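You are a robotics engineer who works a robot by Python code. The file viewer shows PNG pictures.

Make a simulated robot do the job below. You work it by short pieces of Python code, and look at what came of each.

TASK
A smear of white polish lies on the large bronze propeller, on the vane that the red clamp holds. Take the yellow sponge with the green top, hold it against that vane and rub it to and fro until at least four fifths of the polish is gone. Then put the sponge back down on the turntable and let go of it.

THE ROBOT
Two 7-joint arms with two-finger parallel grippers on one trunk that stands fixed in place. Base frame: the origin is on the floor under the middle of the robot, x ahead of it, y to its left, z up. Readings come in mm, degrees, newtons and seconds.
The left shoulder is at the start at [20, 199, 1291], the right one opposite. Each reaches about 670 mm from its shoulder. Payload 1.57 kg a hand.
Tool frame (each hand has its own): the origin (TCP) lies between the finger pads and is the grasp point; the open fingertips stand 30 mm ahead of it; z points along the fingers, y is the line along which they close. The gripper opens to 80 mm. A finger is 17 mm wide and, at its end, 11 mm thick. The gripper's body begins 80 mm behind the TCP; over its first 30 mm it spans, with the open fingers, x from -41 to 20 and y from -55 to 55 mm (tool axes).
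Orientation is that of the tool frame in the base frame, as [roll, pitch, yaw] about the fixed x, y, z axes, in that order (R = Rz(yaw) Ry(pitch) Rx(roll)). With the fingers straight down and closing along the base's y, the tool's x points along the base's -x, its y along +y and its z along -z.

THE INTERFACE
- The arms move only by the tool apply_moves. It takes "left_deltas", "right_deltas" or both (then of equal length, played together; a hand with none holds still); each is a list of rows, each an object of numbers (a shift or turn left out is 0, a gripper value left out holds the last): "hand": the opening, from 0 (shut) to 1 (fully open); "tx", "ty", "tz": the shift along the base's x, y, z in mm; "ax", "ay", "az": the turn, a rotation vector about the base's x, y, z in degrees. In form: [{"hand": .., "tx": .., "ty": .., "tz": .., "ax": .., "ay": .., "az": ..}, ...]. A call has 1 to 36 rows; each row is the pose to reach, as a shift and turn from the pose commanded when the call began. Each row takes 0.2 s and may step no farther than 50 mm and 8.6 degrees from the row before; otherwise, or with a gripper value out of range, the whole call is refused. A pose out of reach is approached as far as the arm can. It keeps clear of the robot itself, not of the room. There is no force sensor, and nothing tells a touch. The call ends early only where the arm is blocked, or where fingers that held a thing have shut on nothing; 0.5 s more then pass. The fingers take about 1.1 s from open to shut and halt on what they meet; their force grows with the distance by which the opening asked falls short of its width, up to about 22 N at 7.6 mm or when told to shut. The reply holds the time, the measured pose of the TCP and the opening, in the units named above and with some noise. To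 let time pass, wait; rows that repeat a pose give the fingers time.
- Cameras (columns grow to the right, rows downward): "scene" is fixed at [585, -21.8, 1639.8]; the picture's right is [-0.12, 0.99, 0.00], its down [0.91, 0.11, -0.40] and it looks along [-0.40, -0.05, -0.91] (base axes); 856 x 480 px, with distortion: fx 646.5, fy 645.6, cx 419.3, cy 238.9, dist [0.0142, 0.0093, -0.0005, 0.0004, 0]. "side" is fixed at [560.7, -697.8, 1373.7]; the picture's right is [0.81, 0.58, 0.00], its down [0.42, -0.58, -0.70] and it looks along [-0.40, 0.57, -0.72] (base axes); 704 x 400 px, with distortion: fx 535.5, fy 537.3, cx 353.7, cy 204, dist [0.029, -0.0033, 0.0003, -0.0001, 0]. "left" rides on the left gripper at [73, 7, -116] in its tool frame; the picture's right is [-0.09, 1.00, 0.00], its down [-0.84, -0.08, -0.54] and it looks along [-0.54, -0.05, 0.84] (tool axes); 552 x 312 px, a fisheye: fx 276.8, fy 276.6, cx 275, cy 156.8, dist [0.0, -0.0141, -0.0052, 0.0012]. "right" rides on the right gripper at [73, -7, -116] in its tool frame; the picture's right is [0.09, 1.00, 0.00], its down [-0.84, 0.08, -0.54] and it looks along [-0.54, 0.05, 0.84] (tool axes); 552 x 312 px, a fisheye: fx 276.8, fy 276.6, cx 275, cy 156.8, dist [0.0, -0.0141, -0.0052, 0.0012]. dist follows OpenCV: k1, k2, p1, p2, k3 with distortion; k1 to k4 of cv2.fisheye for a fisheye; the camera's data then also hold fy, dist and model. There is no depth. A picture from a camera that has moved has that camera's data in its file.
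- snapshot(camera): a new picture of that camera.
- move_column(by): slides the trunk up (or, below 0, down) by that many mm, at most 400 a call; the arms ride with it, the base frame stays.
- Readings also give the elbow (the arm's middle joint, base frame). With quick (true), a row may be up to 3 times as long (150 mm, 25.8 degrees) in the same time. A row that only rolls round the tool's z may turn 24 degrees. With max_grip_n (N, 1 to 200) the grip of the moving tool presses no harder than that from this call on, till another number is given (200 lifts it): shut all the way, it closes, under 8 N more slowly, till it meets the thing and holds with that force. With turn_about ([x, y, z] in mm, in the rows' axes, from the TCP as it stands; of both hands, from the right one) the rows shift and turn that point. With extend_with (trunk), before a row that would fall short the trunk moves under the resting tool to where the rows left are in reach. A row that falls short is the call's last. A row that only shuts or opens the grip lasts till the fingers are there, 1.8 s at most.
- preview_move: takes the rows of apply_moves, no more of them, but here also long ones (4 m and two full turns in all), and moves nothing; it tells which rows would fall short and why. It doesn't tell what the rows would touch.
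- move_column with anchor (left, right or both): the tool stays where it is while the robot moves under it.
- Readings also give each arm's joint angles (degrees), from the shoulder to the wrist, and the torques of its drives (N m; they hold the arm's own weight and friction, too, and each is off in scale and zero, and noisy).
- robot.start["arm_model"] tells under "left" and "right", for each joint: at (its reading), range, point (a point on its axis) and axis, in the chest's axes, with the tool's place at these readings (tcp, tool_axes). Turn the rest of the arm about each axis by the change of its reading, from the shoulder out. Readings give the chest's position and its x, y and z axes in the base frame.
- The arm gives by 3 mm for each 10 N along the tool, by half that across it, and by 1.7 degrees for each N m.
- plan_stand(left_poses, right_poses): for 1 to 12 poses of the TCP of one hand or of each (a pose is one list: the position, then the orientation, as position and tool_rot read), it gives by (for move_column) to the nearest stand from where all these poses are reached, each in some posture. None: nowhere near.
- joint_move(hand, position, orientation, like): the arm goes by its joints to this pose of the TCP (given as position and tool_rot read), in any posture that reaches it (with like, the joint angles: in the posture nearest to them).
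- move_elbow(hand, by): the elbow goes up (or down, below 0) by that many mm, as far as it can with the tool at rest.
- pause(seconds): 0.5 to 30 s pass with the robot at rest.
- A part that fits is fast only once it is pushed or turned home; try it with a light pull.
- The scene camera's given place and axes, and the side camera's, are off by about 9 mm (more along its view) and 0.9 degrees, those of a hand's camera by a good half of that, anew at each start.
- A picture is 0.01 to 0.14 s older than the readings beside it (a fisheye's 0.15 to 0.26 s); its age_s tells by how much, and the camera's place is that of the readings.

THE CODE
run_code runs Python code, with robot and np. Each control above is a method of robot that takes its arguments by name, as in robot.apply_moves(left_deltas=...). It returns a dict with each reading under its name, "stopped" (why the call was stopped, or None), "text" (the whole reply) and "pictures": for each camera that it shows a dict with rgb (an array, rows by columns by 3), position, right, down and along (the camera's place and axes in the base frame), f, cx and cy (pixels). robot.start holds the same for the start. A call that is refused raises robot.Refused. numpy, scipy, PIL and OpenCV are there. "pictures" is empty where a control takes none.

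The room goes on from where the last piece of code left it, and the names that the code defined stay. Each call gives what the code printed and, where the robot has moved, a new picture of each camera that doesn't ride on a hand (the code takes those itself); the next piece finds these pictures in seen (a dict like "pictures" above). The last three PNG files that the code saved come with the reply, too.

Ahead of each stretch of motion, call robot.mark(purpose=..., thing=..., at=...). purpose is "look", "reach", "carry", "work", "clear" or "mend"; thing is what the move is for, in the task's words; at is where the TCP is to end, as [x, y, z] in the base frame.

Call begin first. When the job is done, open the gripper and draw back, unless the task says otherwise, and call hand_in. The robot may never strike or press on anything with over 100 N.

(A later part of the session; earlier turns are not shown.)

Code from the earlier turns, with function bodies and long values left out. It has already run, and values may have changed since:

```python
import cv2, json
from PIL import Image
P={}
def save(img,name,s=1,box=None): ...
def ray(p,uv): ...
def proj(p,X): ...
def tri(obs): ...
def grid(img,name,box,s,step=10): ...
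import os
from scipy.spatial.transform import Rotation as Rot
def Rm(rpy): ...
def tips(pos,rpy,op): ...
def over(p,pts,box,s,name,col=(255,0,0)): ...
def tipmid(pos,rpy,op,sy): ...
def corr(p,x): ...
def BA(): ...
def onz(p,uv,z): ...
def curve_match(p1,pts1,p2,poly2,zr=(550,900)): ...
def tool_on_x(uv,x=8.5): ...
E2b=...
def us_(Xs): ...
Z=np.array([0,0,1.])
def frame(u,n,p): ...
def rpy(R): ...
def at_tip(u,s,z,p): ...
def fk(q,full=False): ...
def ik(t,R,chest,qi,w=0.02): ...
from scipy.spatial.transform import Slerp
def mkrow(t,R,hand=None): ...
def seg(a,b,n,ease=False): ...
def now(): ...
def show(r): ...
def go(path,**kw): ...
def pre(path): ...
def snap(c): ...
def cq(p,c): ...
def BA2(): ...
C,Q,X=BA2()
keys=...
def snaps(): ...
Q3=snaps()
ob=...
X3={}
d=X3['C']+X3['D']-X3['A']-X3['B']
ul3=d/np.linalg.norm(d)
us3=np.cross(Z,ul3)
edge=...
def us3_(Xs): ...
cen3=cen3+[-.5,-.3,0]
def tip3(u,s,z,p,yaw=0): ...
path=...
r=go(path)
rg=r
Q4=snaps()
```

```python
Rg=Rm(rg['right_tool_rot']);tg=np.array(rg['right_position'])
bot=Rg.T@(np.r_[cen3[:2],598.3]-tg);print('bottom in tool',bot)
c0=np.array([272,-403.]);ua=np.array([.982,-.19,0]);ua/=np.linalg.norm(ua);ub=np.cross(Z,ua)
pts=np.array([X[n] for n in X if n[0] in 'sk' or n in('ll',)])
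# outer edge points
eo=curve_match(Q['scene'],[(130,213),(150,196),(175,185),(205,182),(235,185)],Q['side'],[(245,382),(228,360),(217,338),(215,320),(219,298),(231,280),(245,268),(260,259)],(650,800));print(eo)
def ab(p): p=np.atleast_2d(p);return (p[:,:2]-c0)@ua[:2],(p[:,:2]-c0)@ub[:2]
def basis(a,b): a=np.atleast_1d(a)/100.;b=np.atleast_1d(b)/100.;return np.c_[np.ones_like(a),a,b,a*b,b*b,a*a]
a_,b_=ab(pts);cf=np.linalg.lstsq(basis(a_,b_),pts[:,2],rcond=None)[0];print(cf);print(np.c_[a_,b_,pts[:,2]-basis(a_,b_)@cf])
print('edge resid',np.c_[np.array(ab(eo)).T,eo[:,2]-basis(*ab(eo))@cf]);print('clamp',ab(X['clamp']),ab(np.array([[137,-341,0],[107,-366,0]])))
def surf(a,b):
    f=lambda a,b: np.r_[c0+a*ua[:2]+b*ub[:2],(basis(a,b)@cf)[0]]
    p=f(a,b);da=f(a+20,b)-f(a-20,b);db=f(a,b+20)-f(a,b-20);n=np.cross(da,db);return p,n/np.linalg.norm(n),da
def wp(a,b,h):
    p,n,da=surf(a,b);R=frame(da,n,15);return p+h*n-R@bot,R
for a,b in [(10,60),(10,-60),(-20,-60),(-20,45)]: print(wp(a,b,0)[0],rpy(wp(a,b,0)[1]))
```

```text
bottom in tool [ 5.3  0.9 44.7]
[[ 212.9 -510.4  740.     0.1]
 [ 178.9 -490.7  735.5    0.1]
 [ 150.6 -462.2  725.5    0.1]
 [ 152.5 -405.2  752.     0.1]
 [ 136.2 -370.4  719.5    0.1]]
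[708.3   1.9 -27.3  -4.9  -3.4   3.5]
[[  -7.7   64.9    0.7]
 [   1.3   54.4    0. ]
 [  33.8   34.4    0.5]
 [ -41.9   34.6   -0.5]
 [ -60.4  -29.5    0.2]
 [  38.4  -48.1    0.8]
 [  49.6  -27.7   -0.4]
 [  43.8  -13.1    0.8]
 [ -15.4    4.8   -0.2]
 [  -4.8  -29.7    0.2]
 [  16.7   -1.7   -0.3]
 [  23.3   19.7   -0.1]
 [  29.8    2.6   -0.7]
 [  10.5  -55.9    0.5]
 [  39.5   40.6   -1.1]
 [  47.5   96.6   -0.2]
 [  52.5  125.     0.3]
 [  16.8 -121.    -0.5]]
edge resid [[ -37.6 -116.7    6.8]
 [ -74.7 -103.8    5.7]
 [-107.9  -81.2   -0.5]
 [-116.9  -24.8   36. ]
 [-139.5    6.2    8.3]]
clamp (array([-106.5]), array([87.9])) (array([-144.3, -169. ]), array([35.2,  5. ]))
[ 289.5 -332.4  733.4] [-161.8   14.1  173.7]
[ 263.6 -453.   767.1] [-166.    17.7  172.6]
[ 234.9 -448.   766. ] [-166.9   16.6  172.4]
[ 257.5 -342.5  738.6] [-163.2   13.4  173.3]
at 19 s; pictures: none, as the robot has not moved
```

```python
from scipy.interpolate import PchipInterpolator
t0,R0c=now();b0=t0+R0c@bot
te,Re=wp(12,60,7);be=te+Re@bot
W=np.array([b0,b0+[1,1,14],b0+[1,1,42],b0+[-4,-2,72],[397,-230,697],[374,-252,714],[348,-281,721],[323,-310,719],[305,-331,710],be+[1,2,3],be])
fr=[0,0,0,.06,.2,.37,.54,.71,.87,.98,1]
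sl=Slerp([0,1],Rot.from_matrix([R0c,Re]))
path=[(w-sl(f).as_matrix()@bot,sl(f).as_matrix()) for w,f in zip(W[1:],fr[1:])]
print(be,np.degrees(Rot.from_matrix(Re@R0c.T).magnitude()))
txt=robot.preview_move(right_deltas=[mkrow(*p) for p in path+[wp(12,60,-3),wp(12,-60,-3),wp(-24,-60,-3),wp(-24,55,-3)]])['text'];print(txt)
if txt.startswith('every'):
    robot.mark(purpose='carry',thing='yellow sponge with the green top',at=[float(v) for v in te])
    r=go(path);rh=r
    Q5=snaps()
    grid(Q5['right']['rgb'],'a.png',(130,10,410,210),4)
    grid(Q5['scene']['rgb'],'b.png',(140,200,310,340),6)
    grid(Q5['side']['rgb'],'c.png',(255,235,415,370),6)
```

```text
[ 295.6 -344.3  697.4] 48.72066358867383
every row is in reach
stopped None t 25.5 pos [291.5, -332.0, 739.1] rot [-161.6, 14.3, 173.8] open 19.4
 err [-0.3 -1.3 -1. ] [-0.2 -0.1  0.1] q [15.6, 60.3, -35.0, 121.7, 34.7, -96.9, 51.1] tau [4.25, 5.67, 2.42, 2.03, -0.38, -0.05, -0.1] chest [-1.1, -0.9, 1061.1]
at 26 s; pictures: scene, side, a.png, b.png, c.png
```

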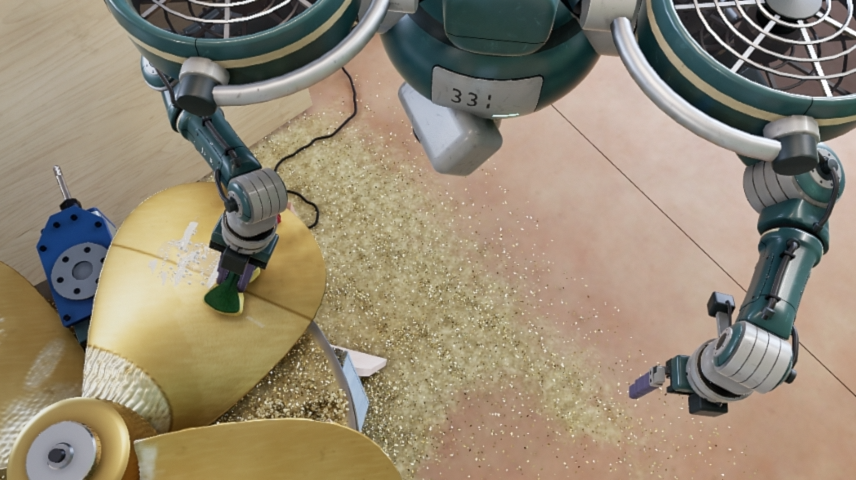

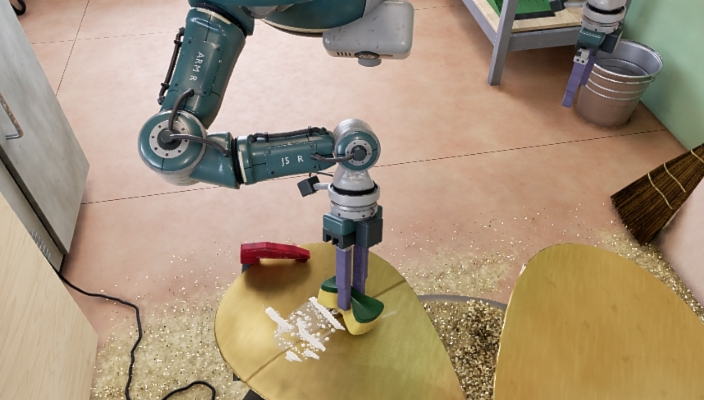

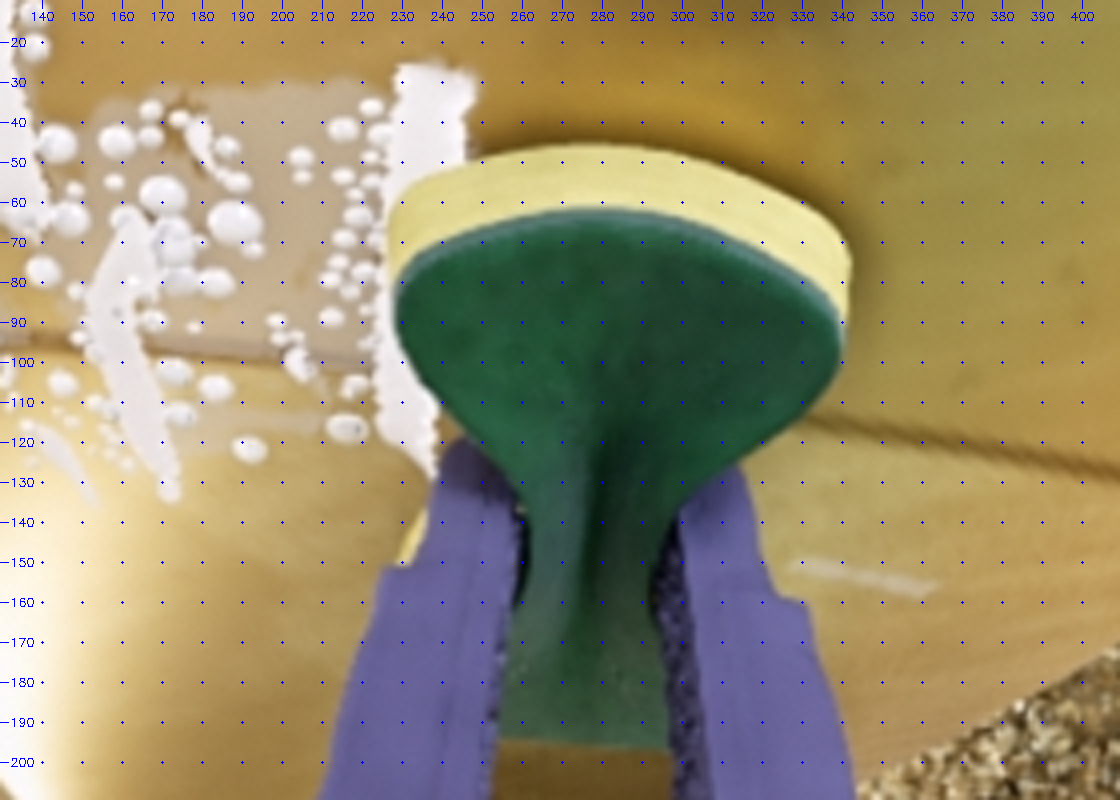

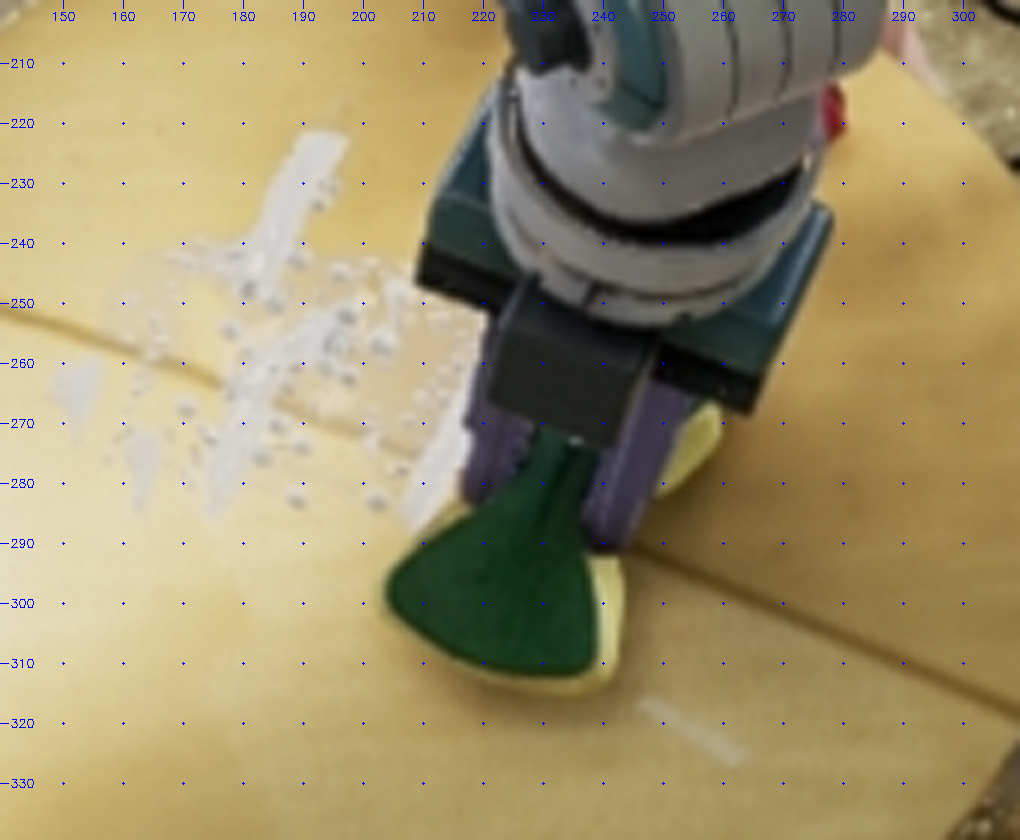

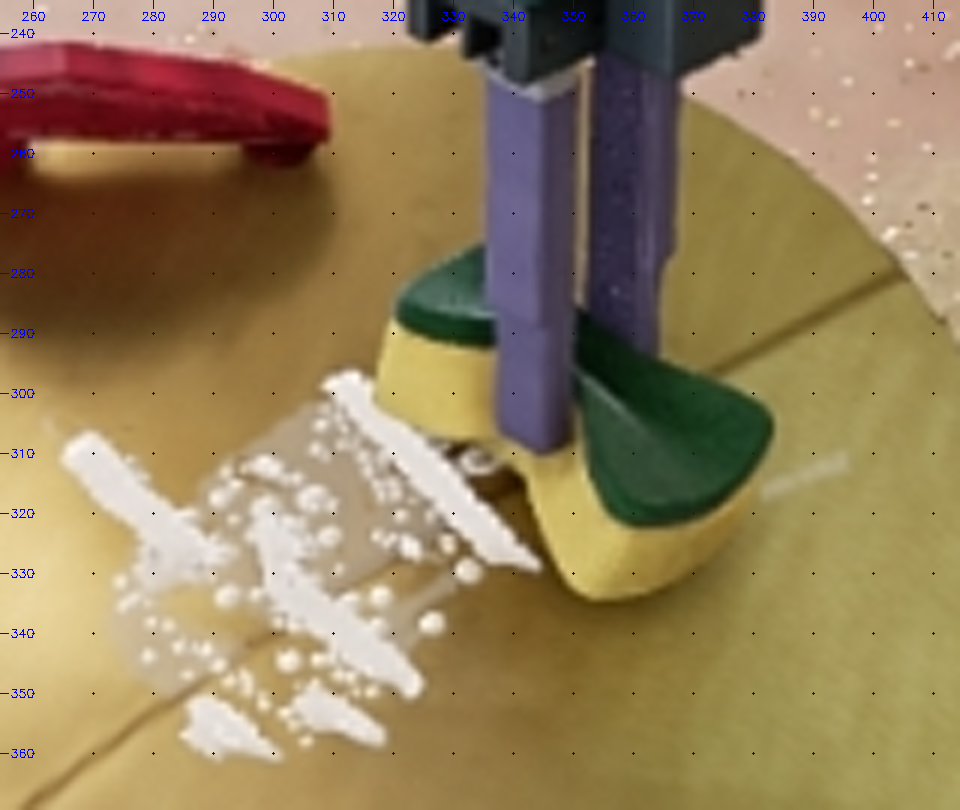

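```python
def stroke(a0,b0,a1,b1,h,n=7,h0=None):
    out=[]
    for k in range(1,n+1):
        f=k/n;f=0.4*f+0.6*(1-np.cos(np.pi*f))/2
        hh=h if h0 is None else h0+(h-h0)*min(1,k/2)
        out.append(wp(a0+(a1-a0)*f,b0+(b1-b0)*f,hh))
    return out
def look():
    q=snaps()
    grid(q['right']['rgb'],'a.png',(60,0,460,220),3,20)
    grid(q['scene']['rgb'],'b.png',(120,190,300,340),6)
    grid(q['side']['rgb'],'c.png',(235,245,415,390),6)
    return q
path=[wp(12,61,1),wp(12,61,-4)]+stroke(12,61,12,-62,-4)+stroke(12,-62,8,66,-4)
robot.mark(purpose='work',thing='white polish on the vane that the red clamp holds',at=[float(v) for v in path[-1][0]])
r=go(path);Q6=look()
```

```text
stopped None t 29.6 pos [289.2, -329.5, 729.7] rot [-161.6, 14.1, 173.5] open 19.9
 err [ 0.6 -2.2  2. ] [-0.1 -0.3 -0.2] q [14.8, 59.1, -36.0, 120.6, 32.8, -96.3, 51.6] tau [2.89, 3.43, 1.15, 1.25, 0.2, 0.17, -0.14] chest [-0.9, -1.4, 1061.3]
at 30 s; pictures: scene, side, a.png, b.png, c.png
```

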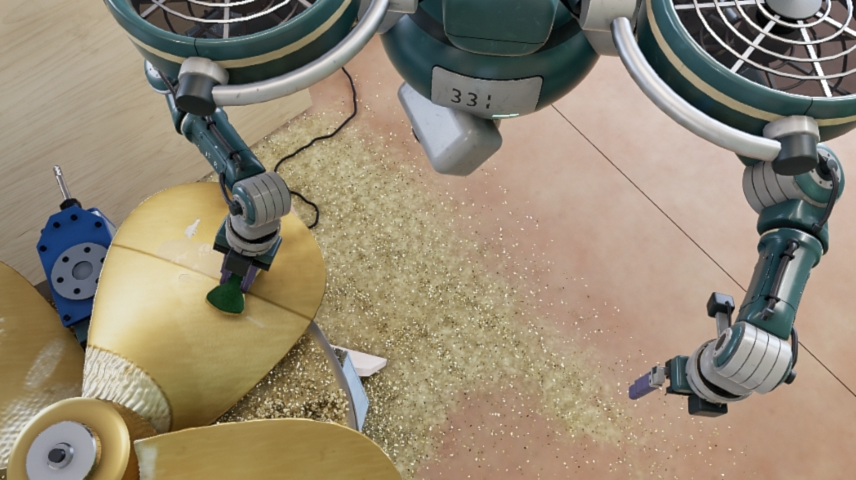

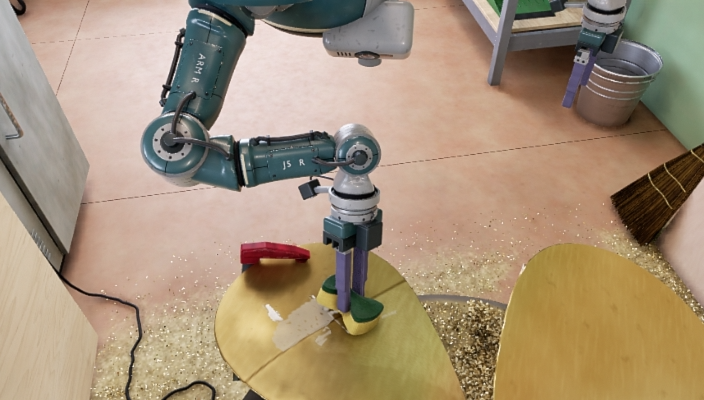

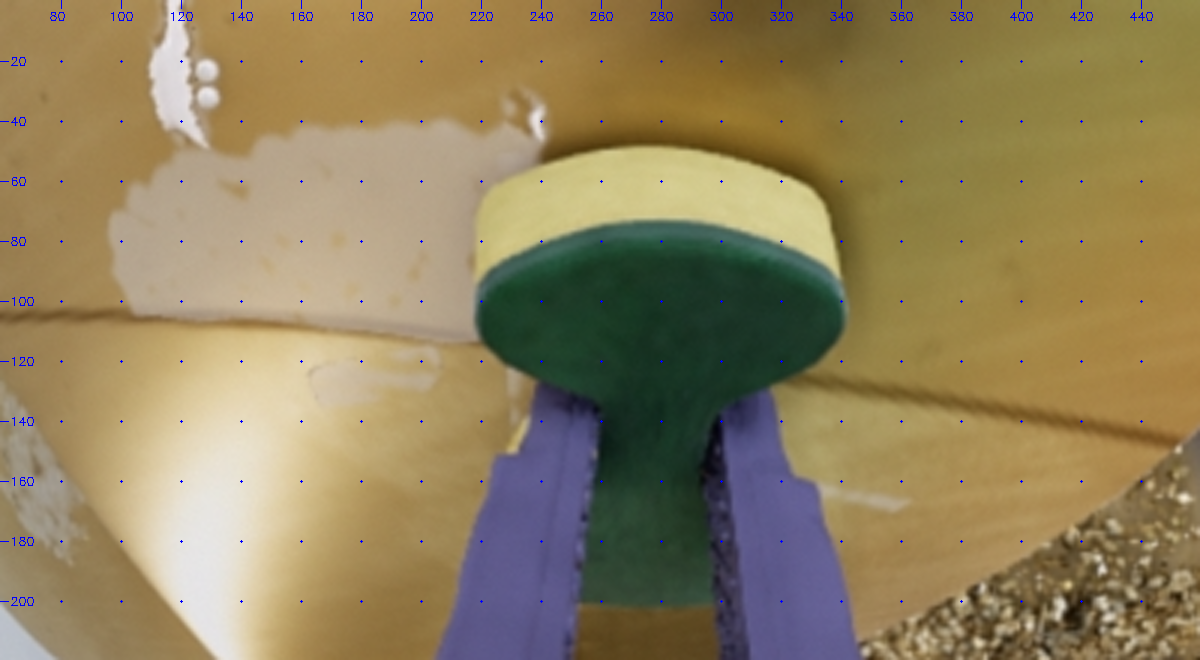

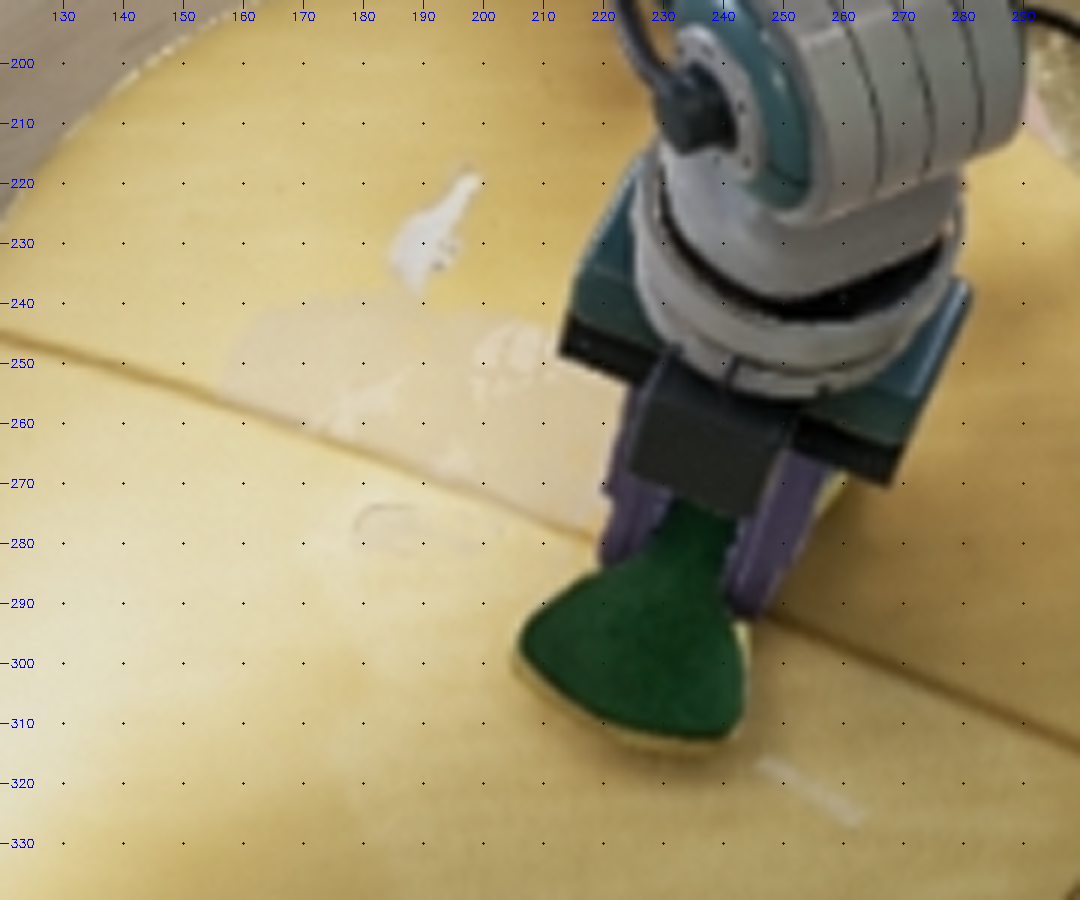

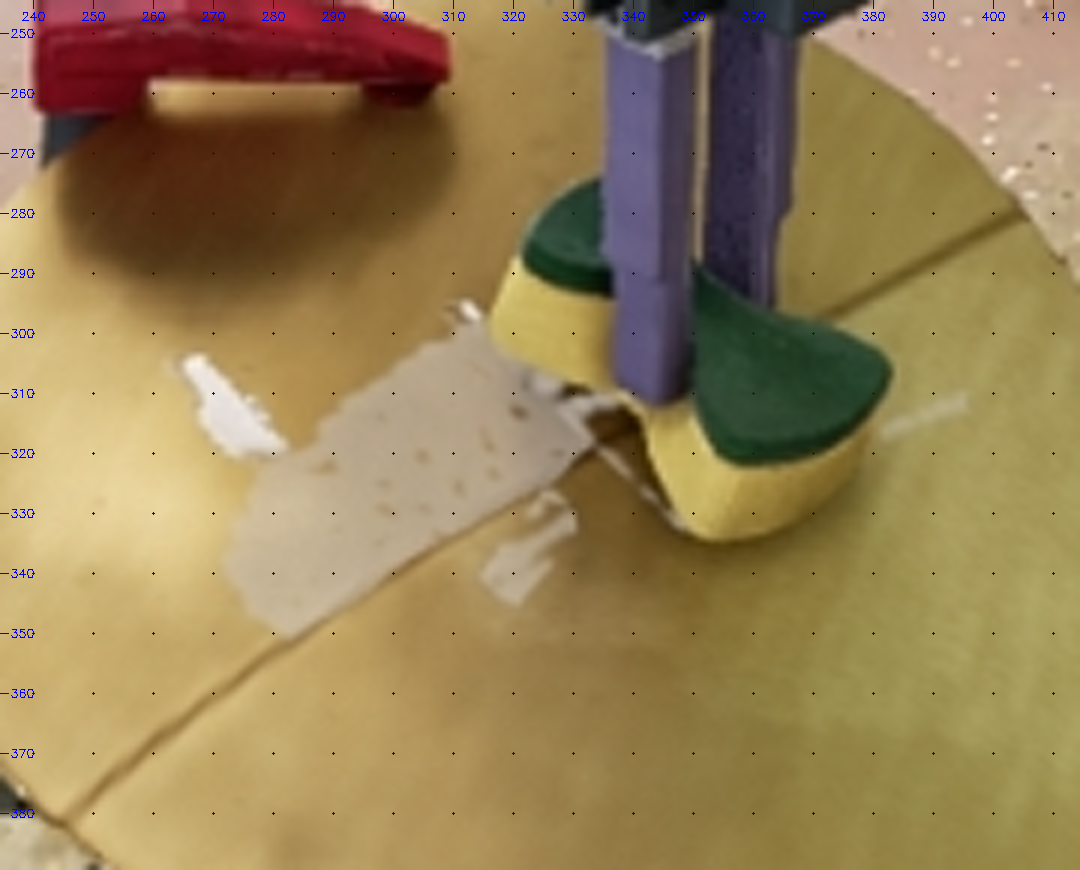

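```python
path=stroke(8,66,-26,-58,-4.5)+stroke(-26,-58,-34,50,-4.5,6)+stroke(-34,50,-34,-58,-4.5,6)+stroke(-34,-58,-16,78,-4.5)
pre(path)
robot.mark(purpose='work',thing='white polish on the vane that the red clamp holds',at=[float(v) for v in path[-1][0]])
r=go(path);Q7=look()
```

```text
every row is in reach
stopped None t 35.9 pos [269.2, -310.8, 726.1] rot [-161.5, 12.9, 173.6] open 19.7
 err [1.1 0.6 2.1] [-0.5 -0.3 -0.1] q [34.0, 66.4, -63.7, 125.6, 38.7, -92.2, 66.4] tau [2.89, 2.72, 1.14, 1.08, 0.19, 0.33, -0.06] chest [1.2, -0.7, 1061.1]
at 36 s; pictures: scene, side, a.png, b.png, c.png
```

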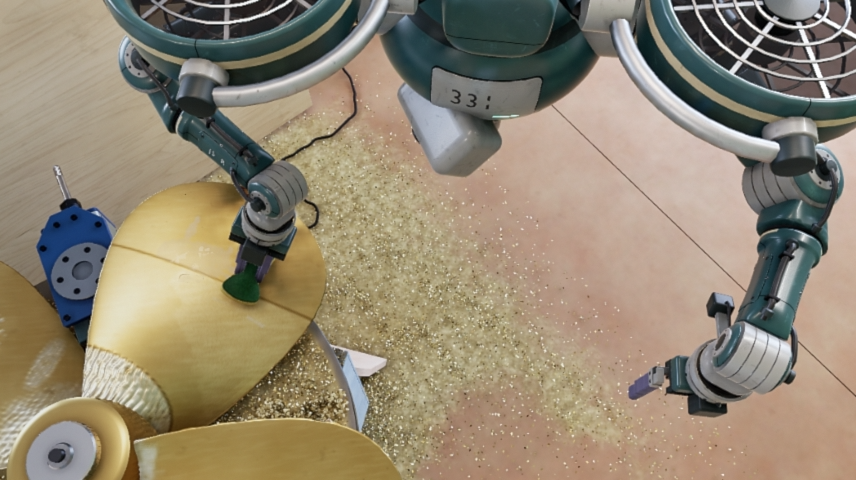

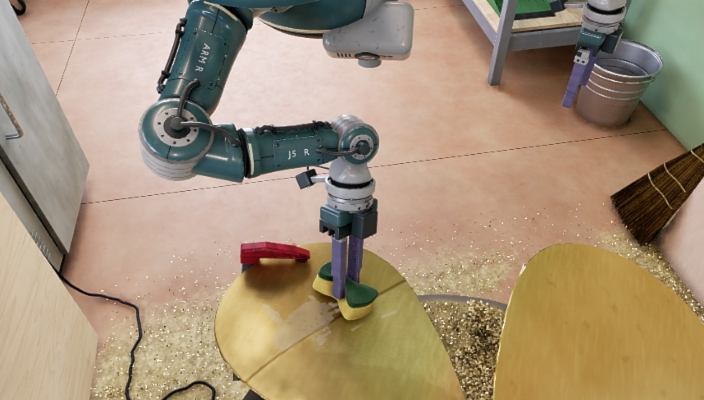

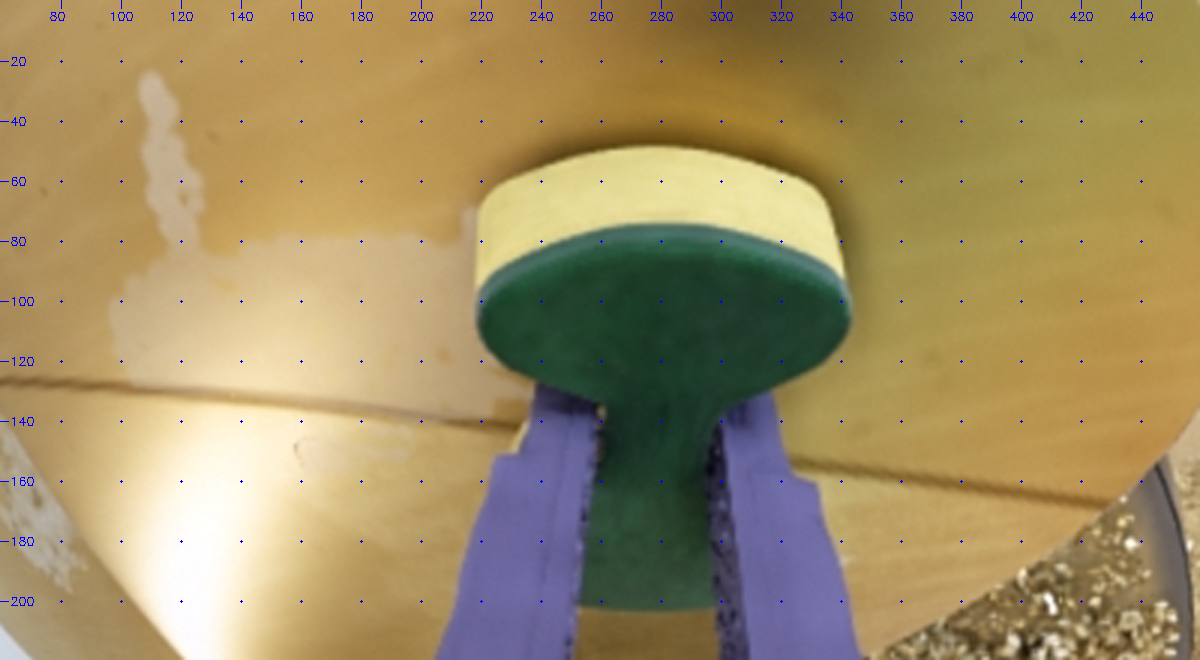

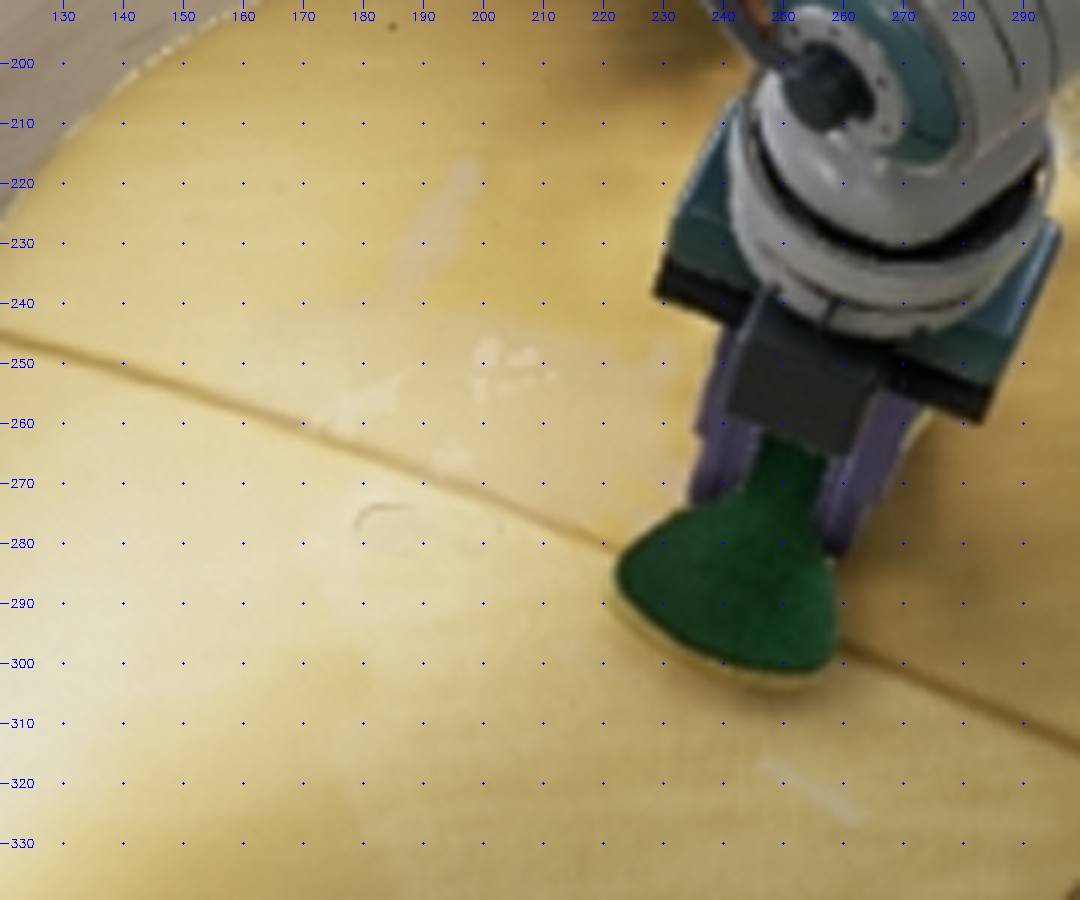

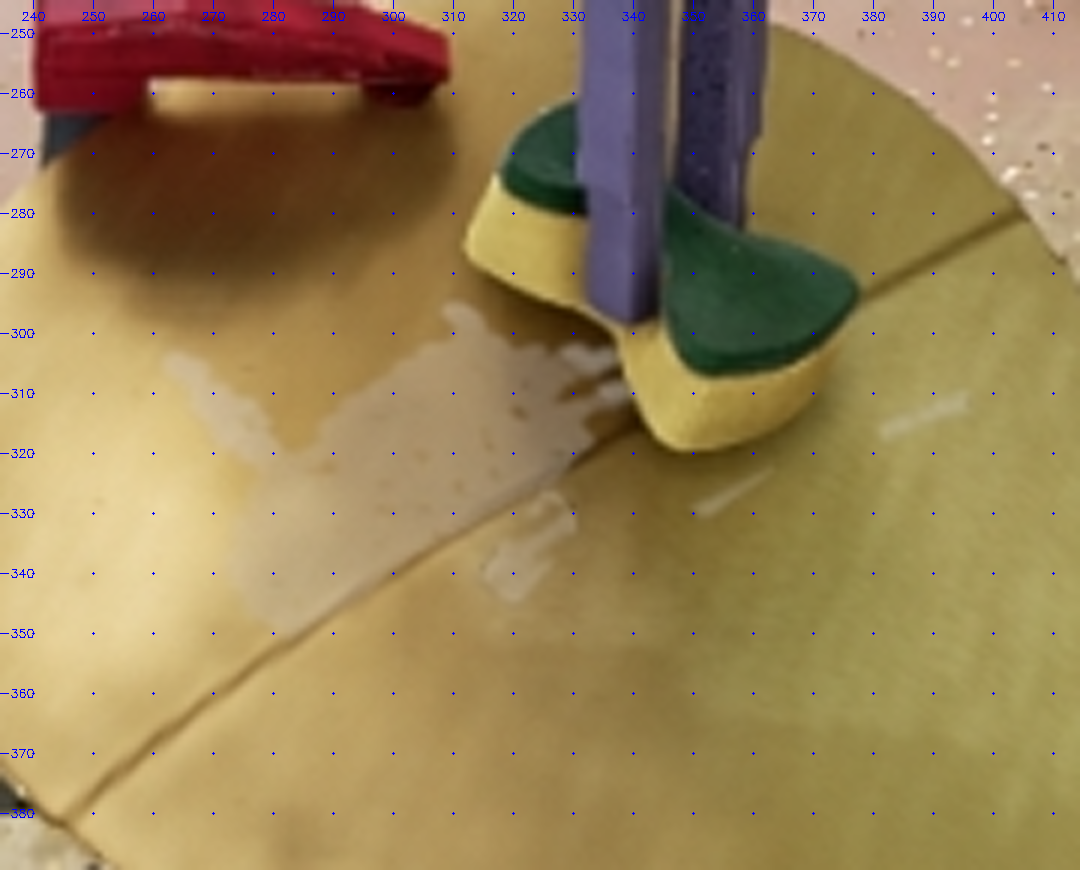

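```python
aa,bb=np.meshgrid(np.arange(-85,75,.5),np.arange(-90,140,.5),indexing='ij')
SP=np.c_[c0+aa.ravel()[:,None]*ua[:2]+bb.ravel()[:,None]*ub[:2],basis(aa.ravel(),bb.ravel())@cf]
MS=proj(Q['side'],SP).reshape(*aa.shape,2).astype('f4')
def rect(img,M=MS): return cv2.remap(img,M[...,0],M[...,1],cv2.INTER_CUBIC)
def val(im,a,b,ra=2,rb=3):
    m=(abs(aa-a)<=ra)&(abs(bb-b)<=rb);v=im[m].astype(float).mean(0);return v
hist=[P['side']['rgb'],Q5['side']['rgb'],Q6['side']['rgb'],Q7['side']['rgb']]
def report():
    ims=[rect(h) for h in hist]
    for im in ims:
        print([round(float(v[2]/v[0]),3) for v in [val(im,-15,20),val(im,-5,-52),val(im,-50,-27,2,1),val(im,25,0,1,2),val(im,39.7,45,.5,2),val(im,50,110,.5,3),val(im,-50,5),val(im,15,-25),val(im,40,110)]])
    sat=[cv2.applyColorMap(np.clip((im[...,2]/(im[...,0]+1.)-.35)*500,0,255).astype('u1'),cv2.COLORMAP_VIRIDIS)[...,::-1] for im in ims]
    k=[0,-2,-1]
    Image.fromarray(np.vstack([np.hstack([ims[i] for i in k]),np.hstack([sat[i] for i in k])])).save('d.png')
report()
def force(r,rb):
    q=np.array(r['right_joint angles']);t,R,ps,axs=fk(q,1);p=t+R@bot
    J=np.cross(axs,p-ps)/1000;dt=np.array(r['right_joint torques'])-np.array(rb['right_joint torques'])
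    return np.linalg.lstsq(J,-dt,rcond=None)[0]
print(force(r,rh))
```

```text
[0.88, 0.828, 0.951, 0.801, 0.765, 0.737, 0.473, 0.649, 0.557]
[0.814, 0.76, 0.949, 0.71, 0.52, 0.68, 0.45, 0.638, 0.579]
[0.745, 0.763, 0.954, 0.743, 0.493, 0.681, 0.444, 0.487, 0.578]
[0.62, 0.665, 0.701, 0.645, 0.59, 0.675, 0.442, 0.49, 0.533]
[-3.4 -1.6 11.6]
at 36 s; pictures: d.png
```

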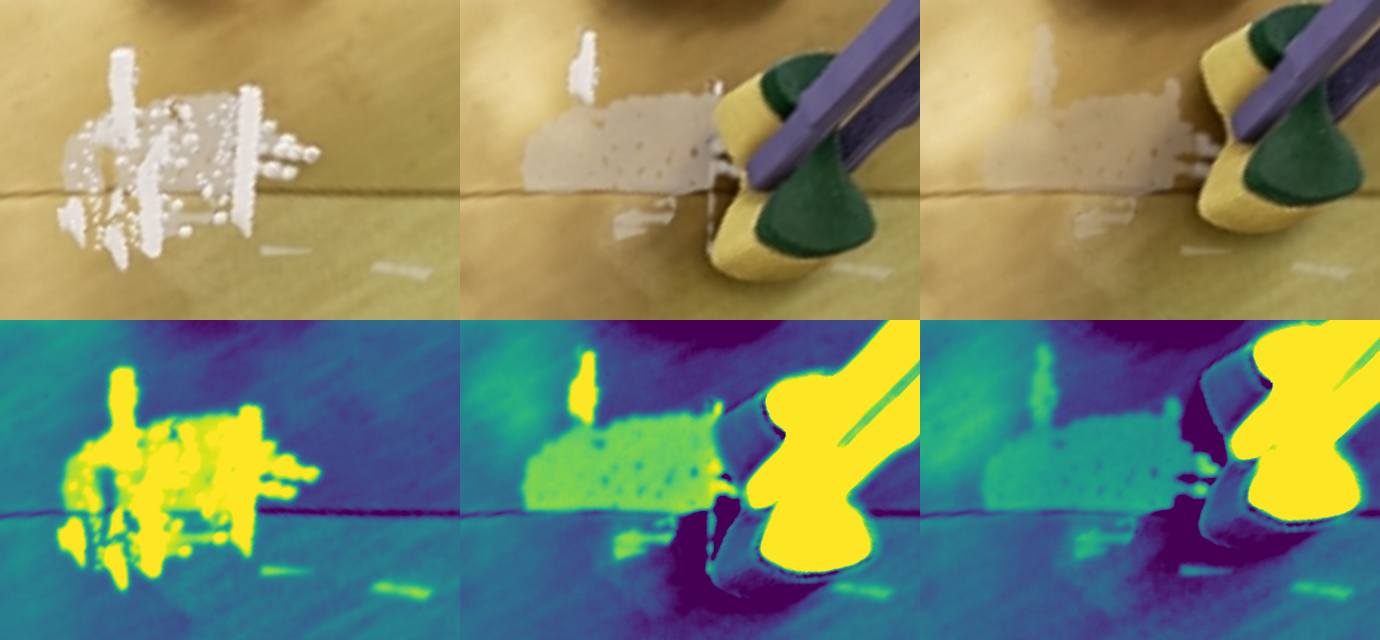

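```python
pts2=np.vstack([pts,X['lr'],edge[:5],[[274.5,-210,658.5],[242.2,-211.7,663]]])
def basis(a,b): a=np.atleast_1d(a)/100.;b=np.atleast_1d(b)/100.;return np.c_[np.ones_like(a),a,b,a*b,b*b,a*a,b**3,a*b*b]
old=cf;cf=np.linalg.lstsq(basis(*ab(pts2)),pts2[:,2],rcond=None)[0];print(cf,pts2[:,2]-basis(*ab(pts2))@cf)
for a,b in [(-22,-60),(-22,0),(-22,70),(0,72),(12,95),(20,120)]: print(a,b,basis(a,b)@cf-basis(a,b)[:,:6]@old)
ks=[(-16,78),(-22,-60),(-22,70),(-26,-60),(-8,72),(-6,-60),(0,72),(-22,-60),(12,95)]
path=[]
for p_,q_ in zip(ks[:-1],ks[1:]): path+=stroke(*p_,*q_,-4.5,6)
print(len(path))
```

```text
[708.8   2.  -28.4  -3.9  -2.8  -1.1   1.3  -2.4] [ 0.3 -0.2  0.8  0.2  0.8  0.8  0.1  1.  -0.5 -0.7 -0.7 -0.2 -0.8 -0.5
 -0.7  0.3  0.5 -0.1  0.8  0.   0.1  0.1 -0.2 -1.   0.2 -0.7]
-22 -60 [1.2]
-22 0 [0.2]
-22 70 [0.2]
0 72 [0.4]
12 95 [0.8]
20 120 [1.5]
48
at 36 s; pictures: none, as the robot has not moved
```

```python
ks=[(-16,78),(-22,-60),(-24,70),(-26,-60),(-8,72),(-6,-60),(-2,84)]
path=[]
for p_,q_ in zip(ks[:-1],ks[1:]): path+=stroke(*p_,*q_,-4.8,6)
robot.mark(purpose='work',thing='white polish on the vane that the red clamp holds',at=[float(v) for v in path[-1][0]])
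r=go(path);Q8=look();os.remove('b.png');hist.append(Q8['side']['rgb']);report();print(force(r,rh))
```

```text
stopped None t 43.6 pos [286.1, -310.2, 724.4] rot [-162.1, 12.9, 173.4] open 19.9
 err [ 3.3 -1.4  2.2] [-0.7 -0.1 -0.2] q [34.4, 63.5, -61.9, 121.3, 39.0, -91.9, 63.6] tau [2.83, 2.27, 0.87, 1.13, 0.32, 0.26, -0.02] chest [-0.5, -0.4, 1061.9]
[0.88, 0.828, 0.951, 0.801, 0.765, 0.737, 0.473, 0.649, 0.557]
[0.814, 0.76, 0.949, 0.71, 0.52, 0.68, 0.45, 0.638, 0.579]
[0.745, 0.763, 0.954, 0.743, 0.493, 0.681, 0.444, 0.487, 0.578]
[0.62, 0.665, 0.701, 0.645, 0.59, 0.675, 0.442, 0.49, 0.533]
[0.513, 0.613, 0.596, 0.569, 0.456, 0.663, 0.446, 0.489, 0.443]
[-3.4 -2.3 11.8]
at 44 s; pictures: scene, side, a.png, c.png, d.png
```

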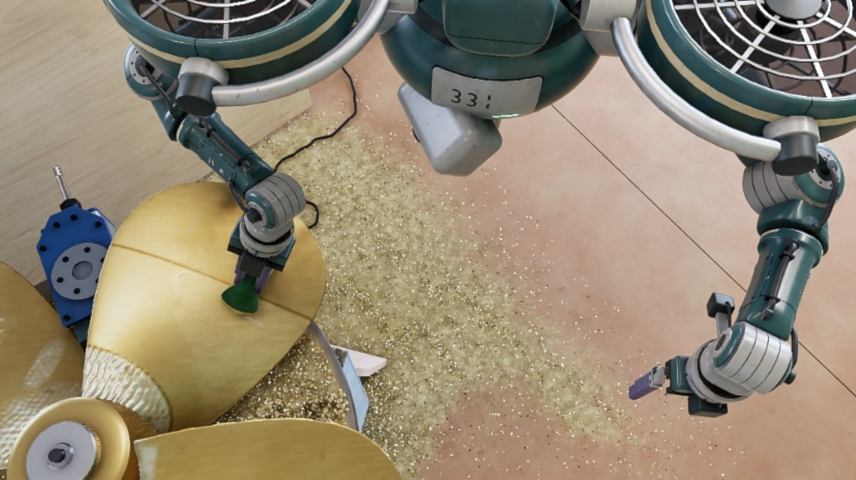

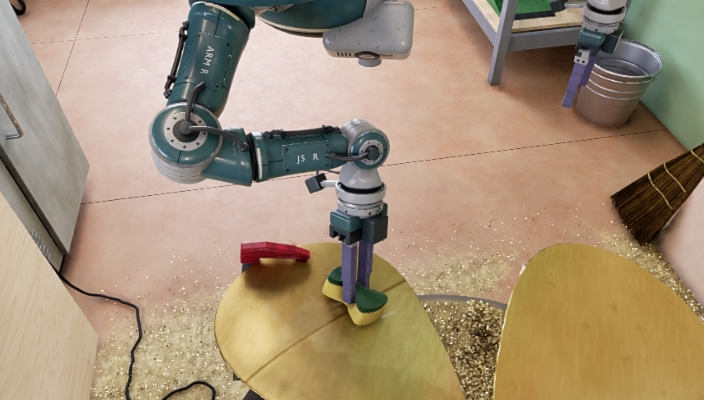

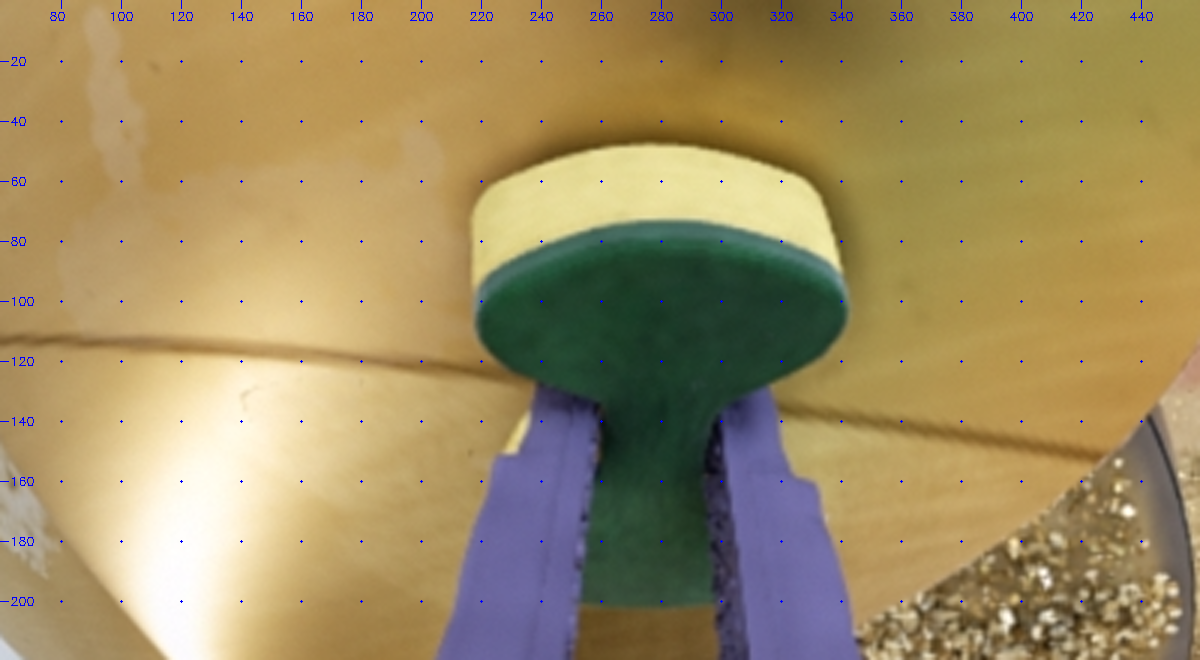

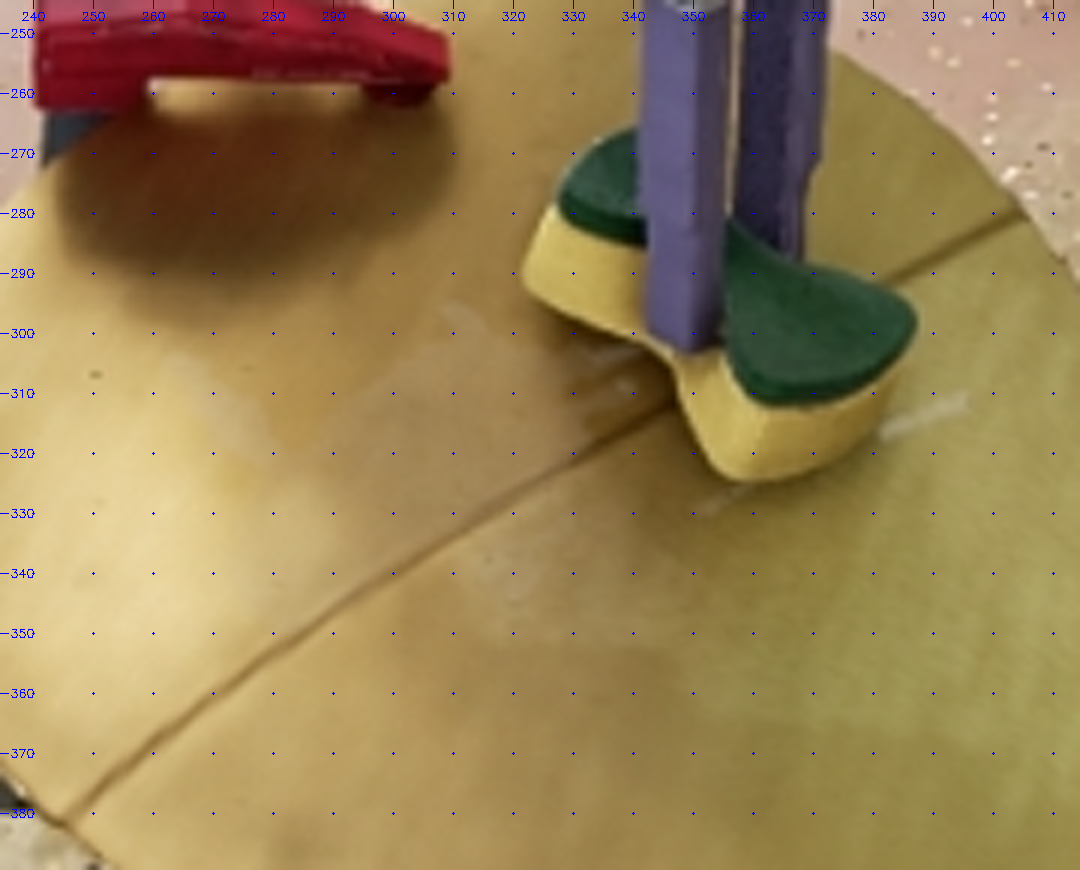

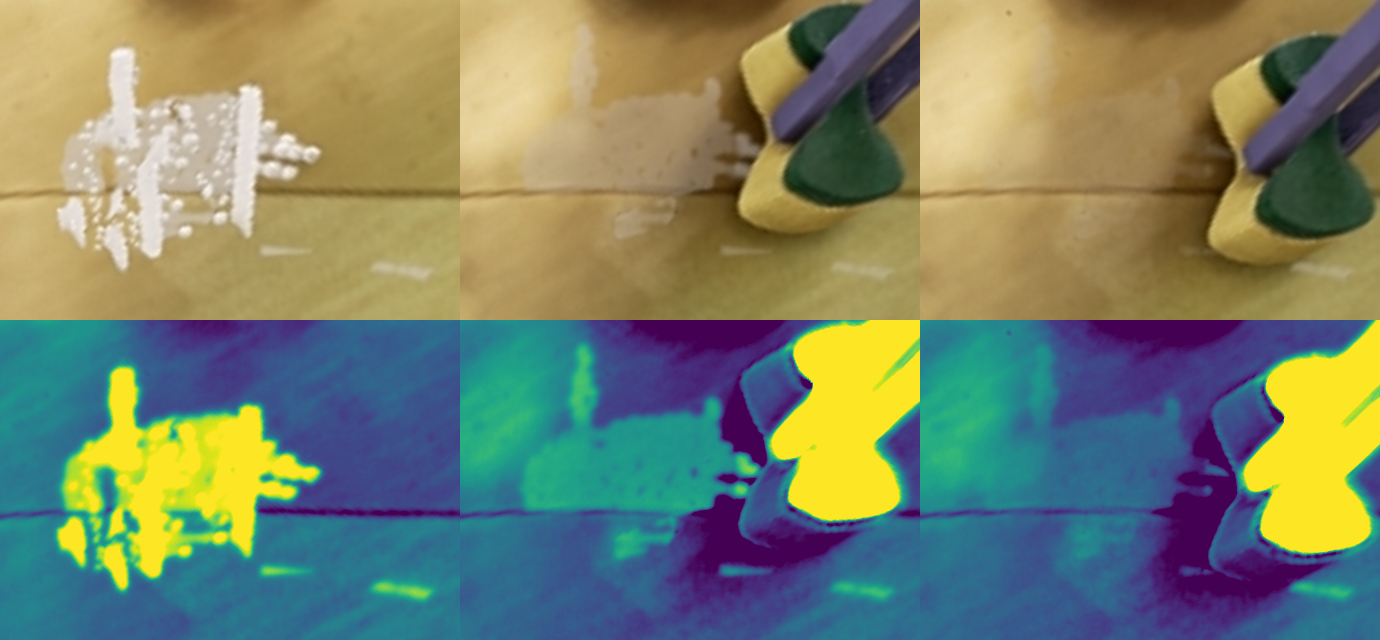

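```python
ks=[(-2,84),(-26,-60),(-24,64),(-24,-60),(18,124),(-10,-58),(20,126)]
path=[]
for p_,q_,n in zip(ks[:-1],ks[1:],[5,5,5,7,7,7]): path+=stroke(*p_,*q_,-4.8,n)
robot.mark(purpose='work',thing='white polish on the vane that the red clamp holds',at=[float(v) for v in path[-1][0]])
r=go(path);Q9=look();os.remove('b.png');hist.append(Q9['side']['rgb']);report();print(force(r,rh))
```

```text
stopped None t 51.2 pos [314.6, -274.2, 711.4] rot [-161.9, 10.4, 173.8] open 19.9
 err [ 0.5 -2.5  3.1] [-0.5 -0.1  0.2] q [37.0, 49.5, -60.8, 110.0, 37.2, -97.7, 59.6] tau [2.55, 2.0, 0.99, 1.29, 0.45, 0.41, -0.07] chest [-0.0, -0.6, 1062.6]
[0.88, 0.828, 0.951, 0.801, 0.765, 0.737, 0.473, 0.649, 0.557]
[0.814, 0.76, 0.949, 0.71, 0.52, 0.68, 0.45, 0.638, 0.579]
[0.745, 0.763, 0.954, 0.743, 0.493, 0.681, 0.444, 0.487, 0.578]
[0.62, 0.665, 0.701, 0.645, 0.59, 0.675, 0.442, 0.49, 0.533]
[0.513, 0.613, 0.596, 0.569, 0.456, 0.663, 0.446, 0.489, 0.443]
[0.471, 0.539, 0.544, 0.535, 0.535, 0.472, 0.449, 0.493, 0.476]
[-2.1 -3.9  9.9]
at 51 s; pictures: scene, side, a.png, c.png, d.png
```

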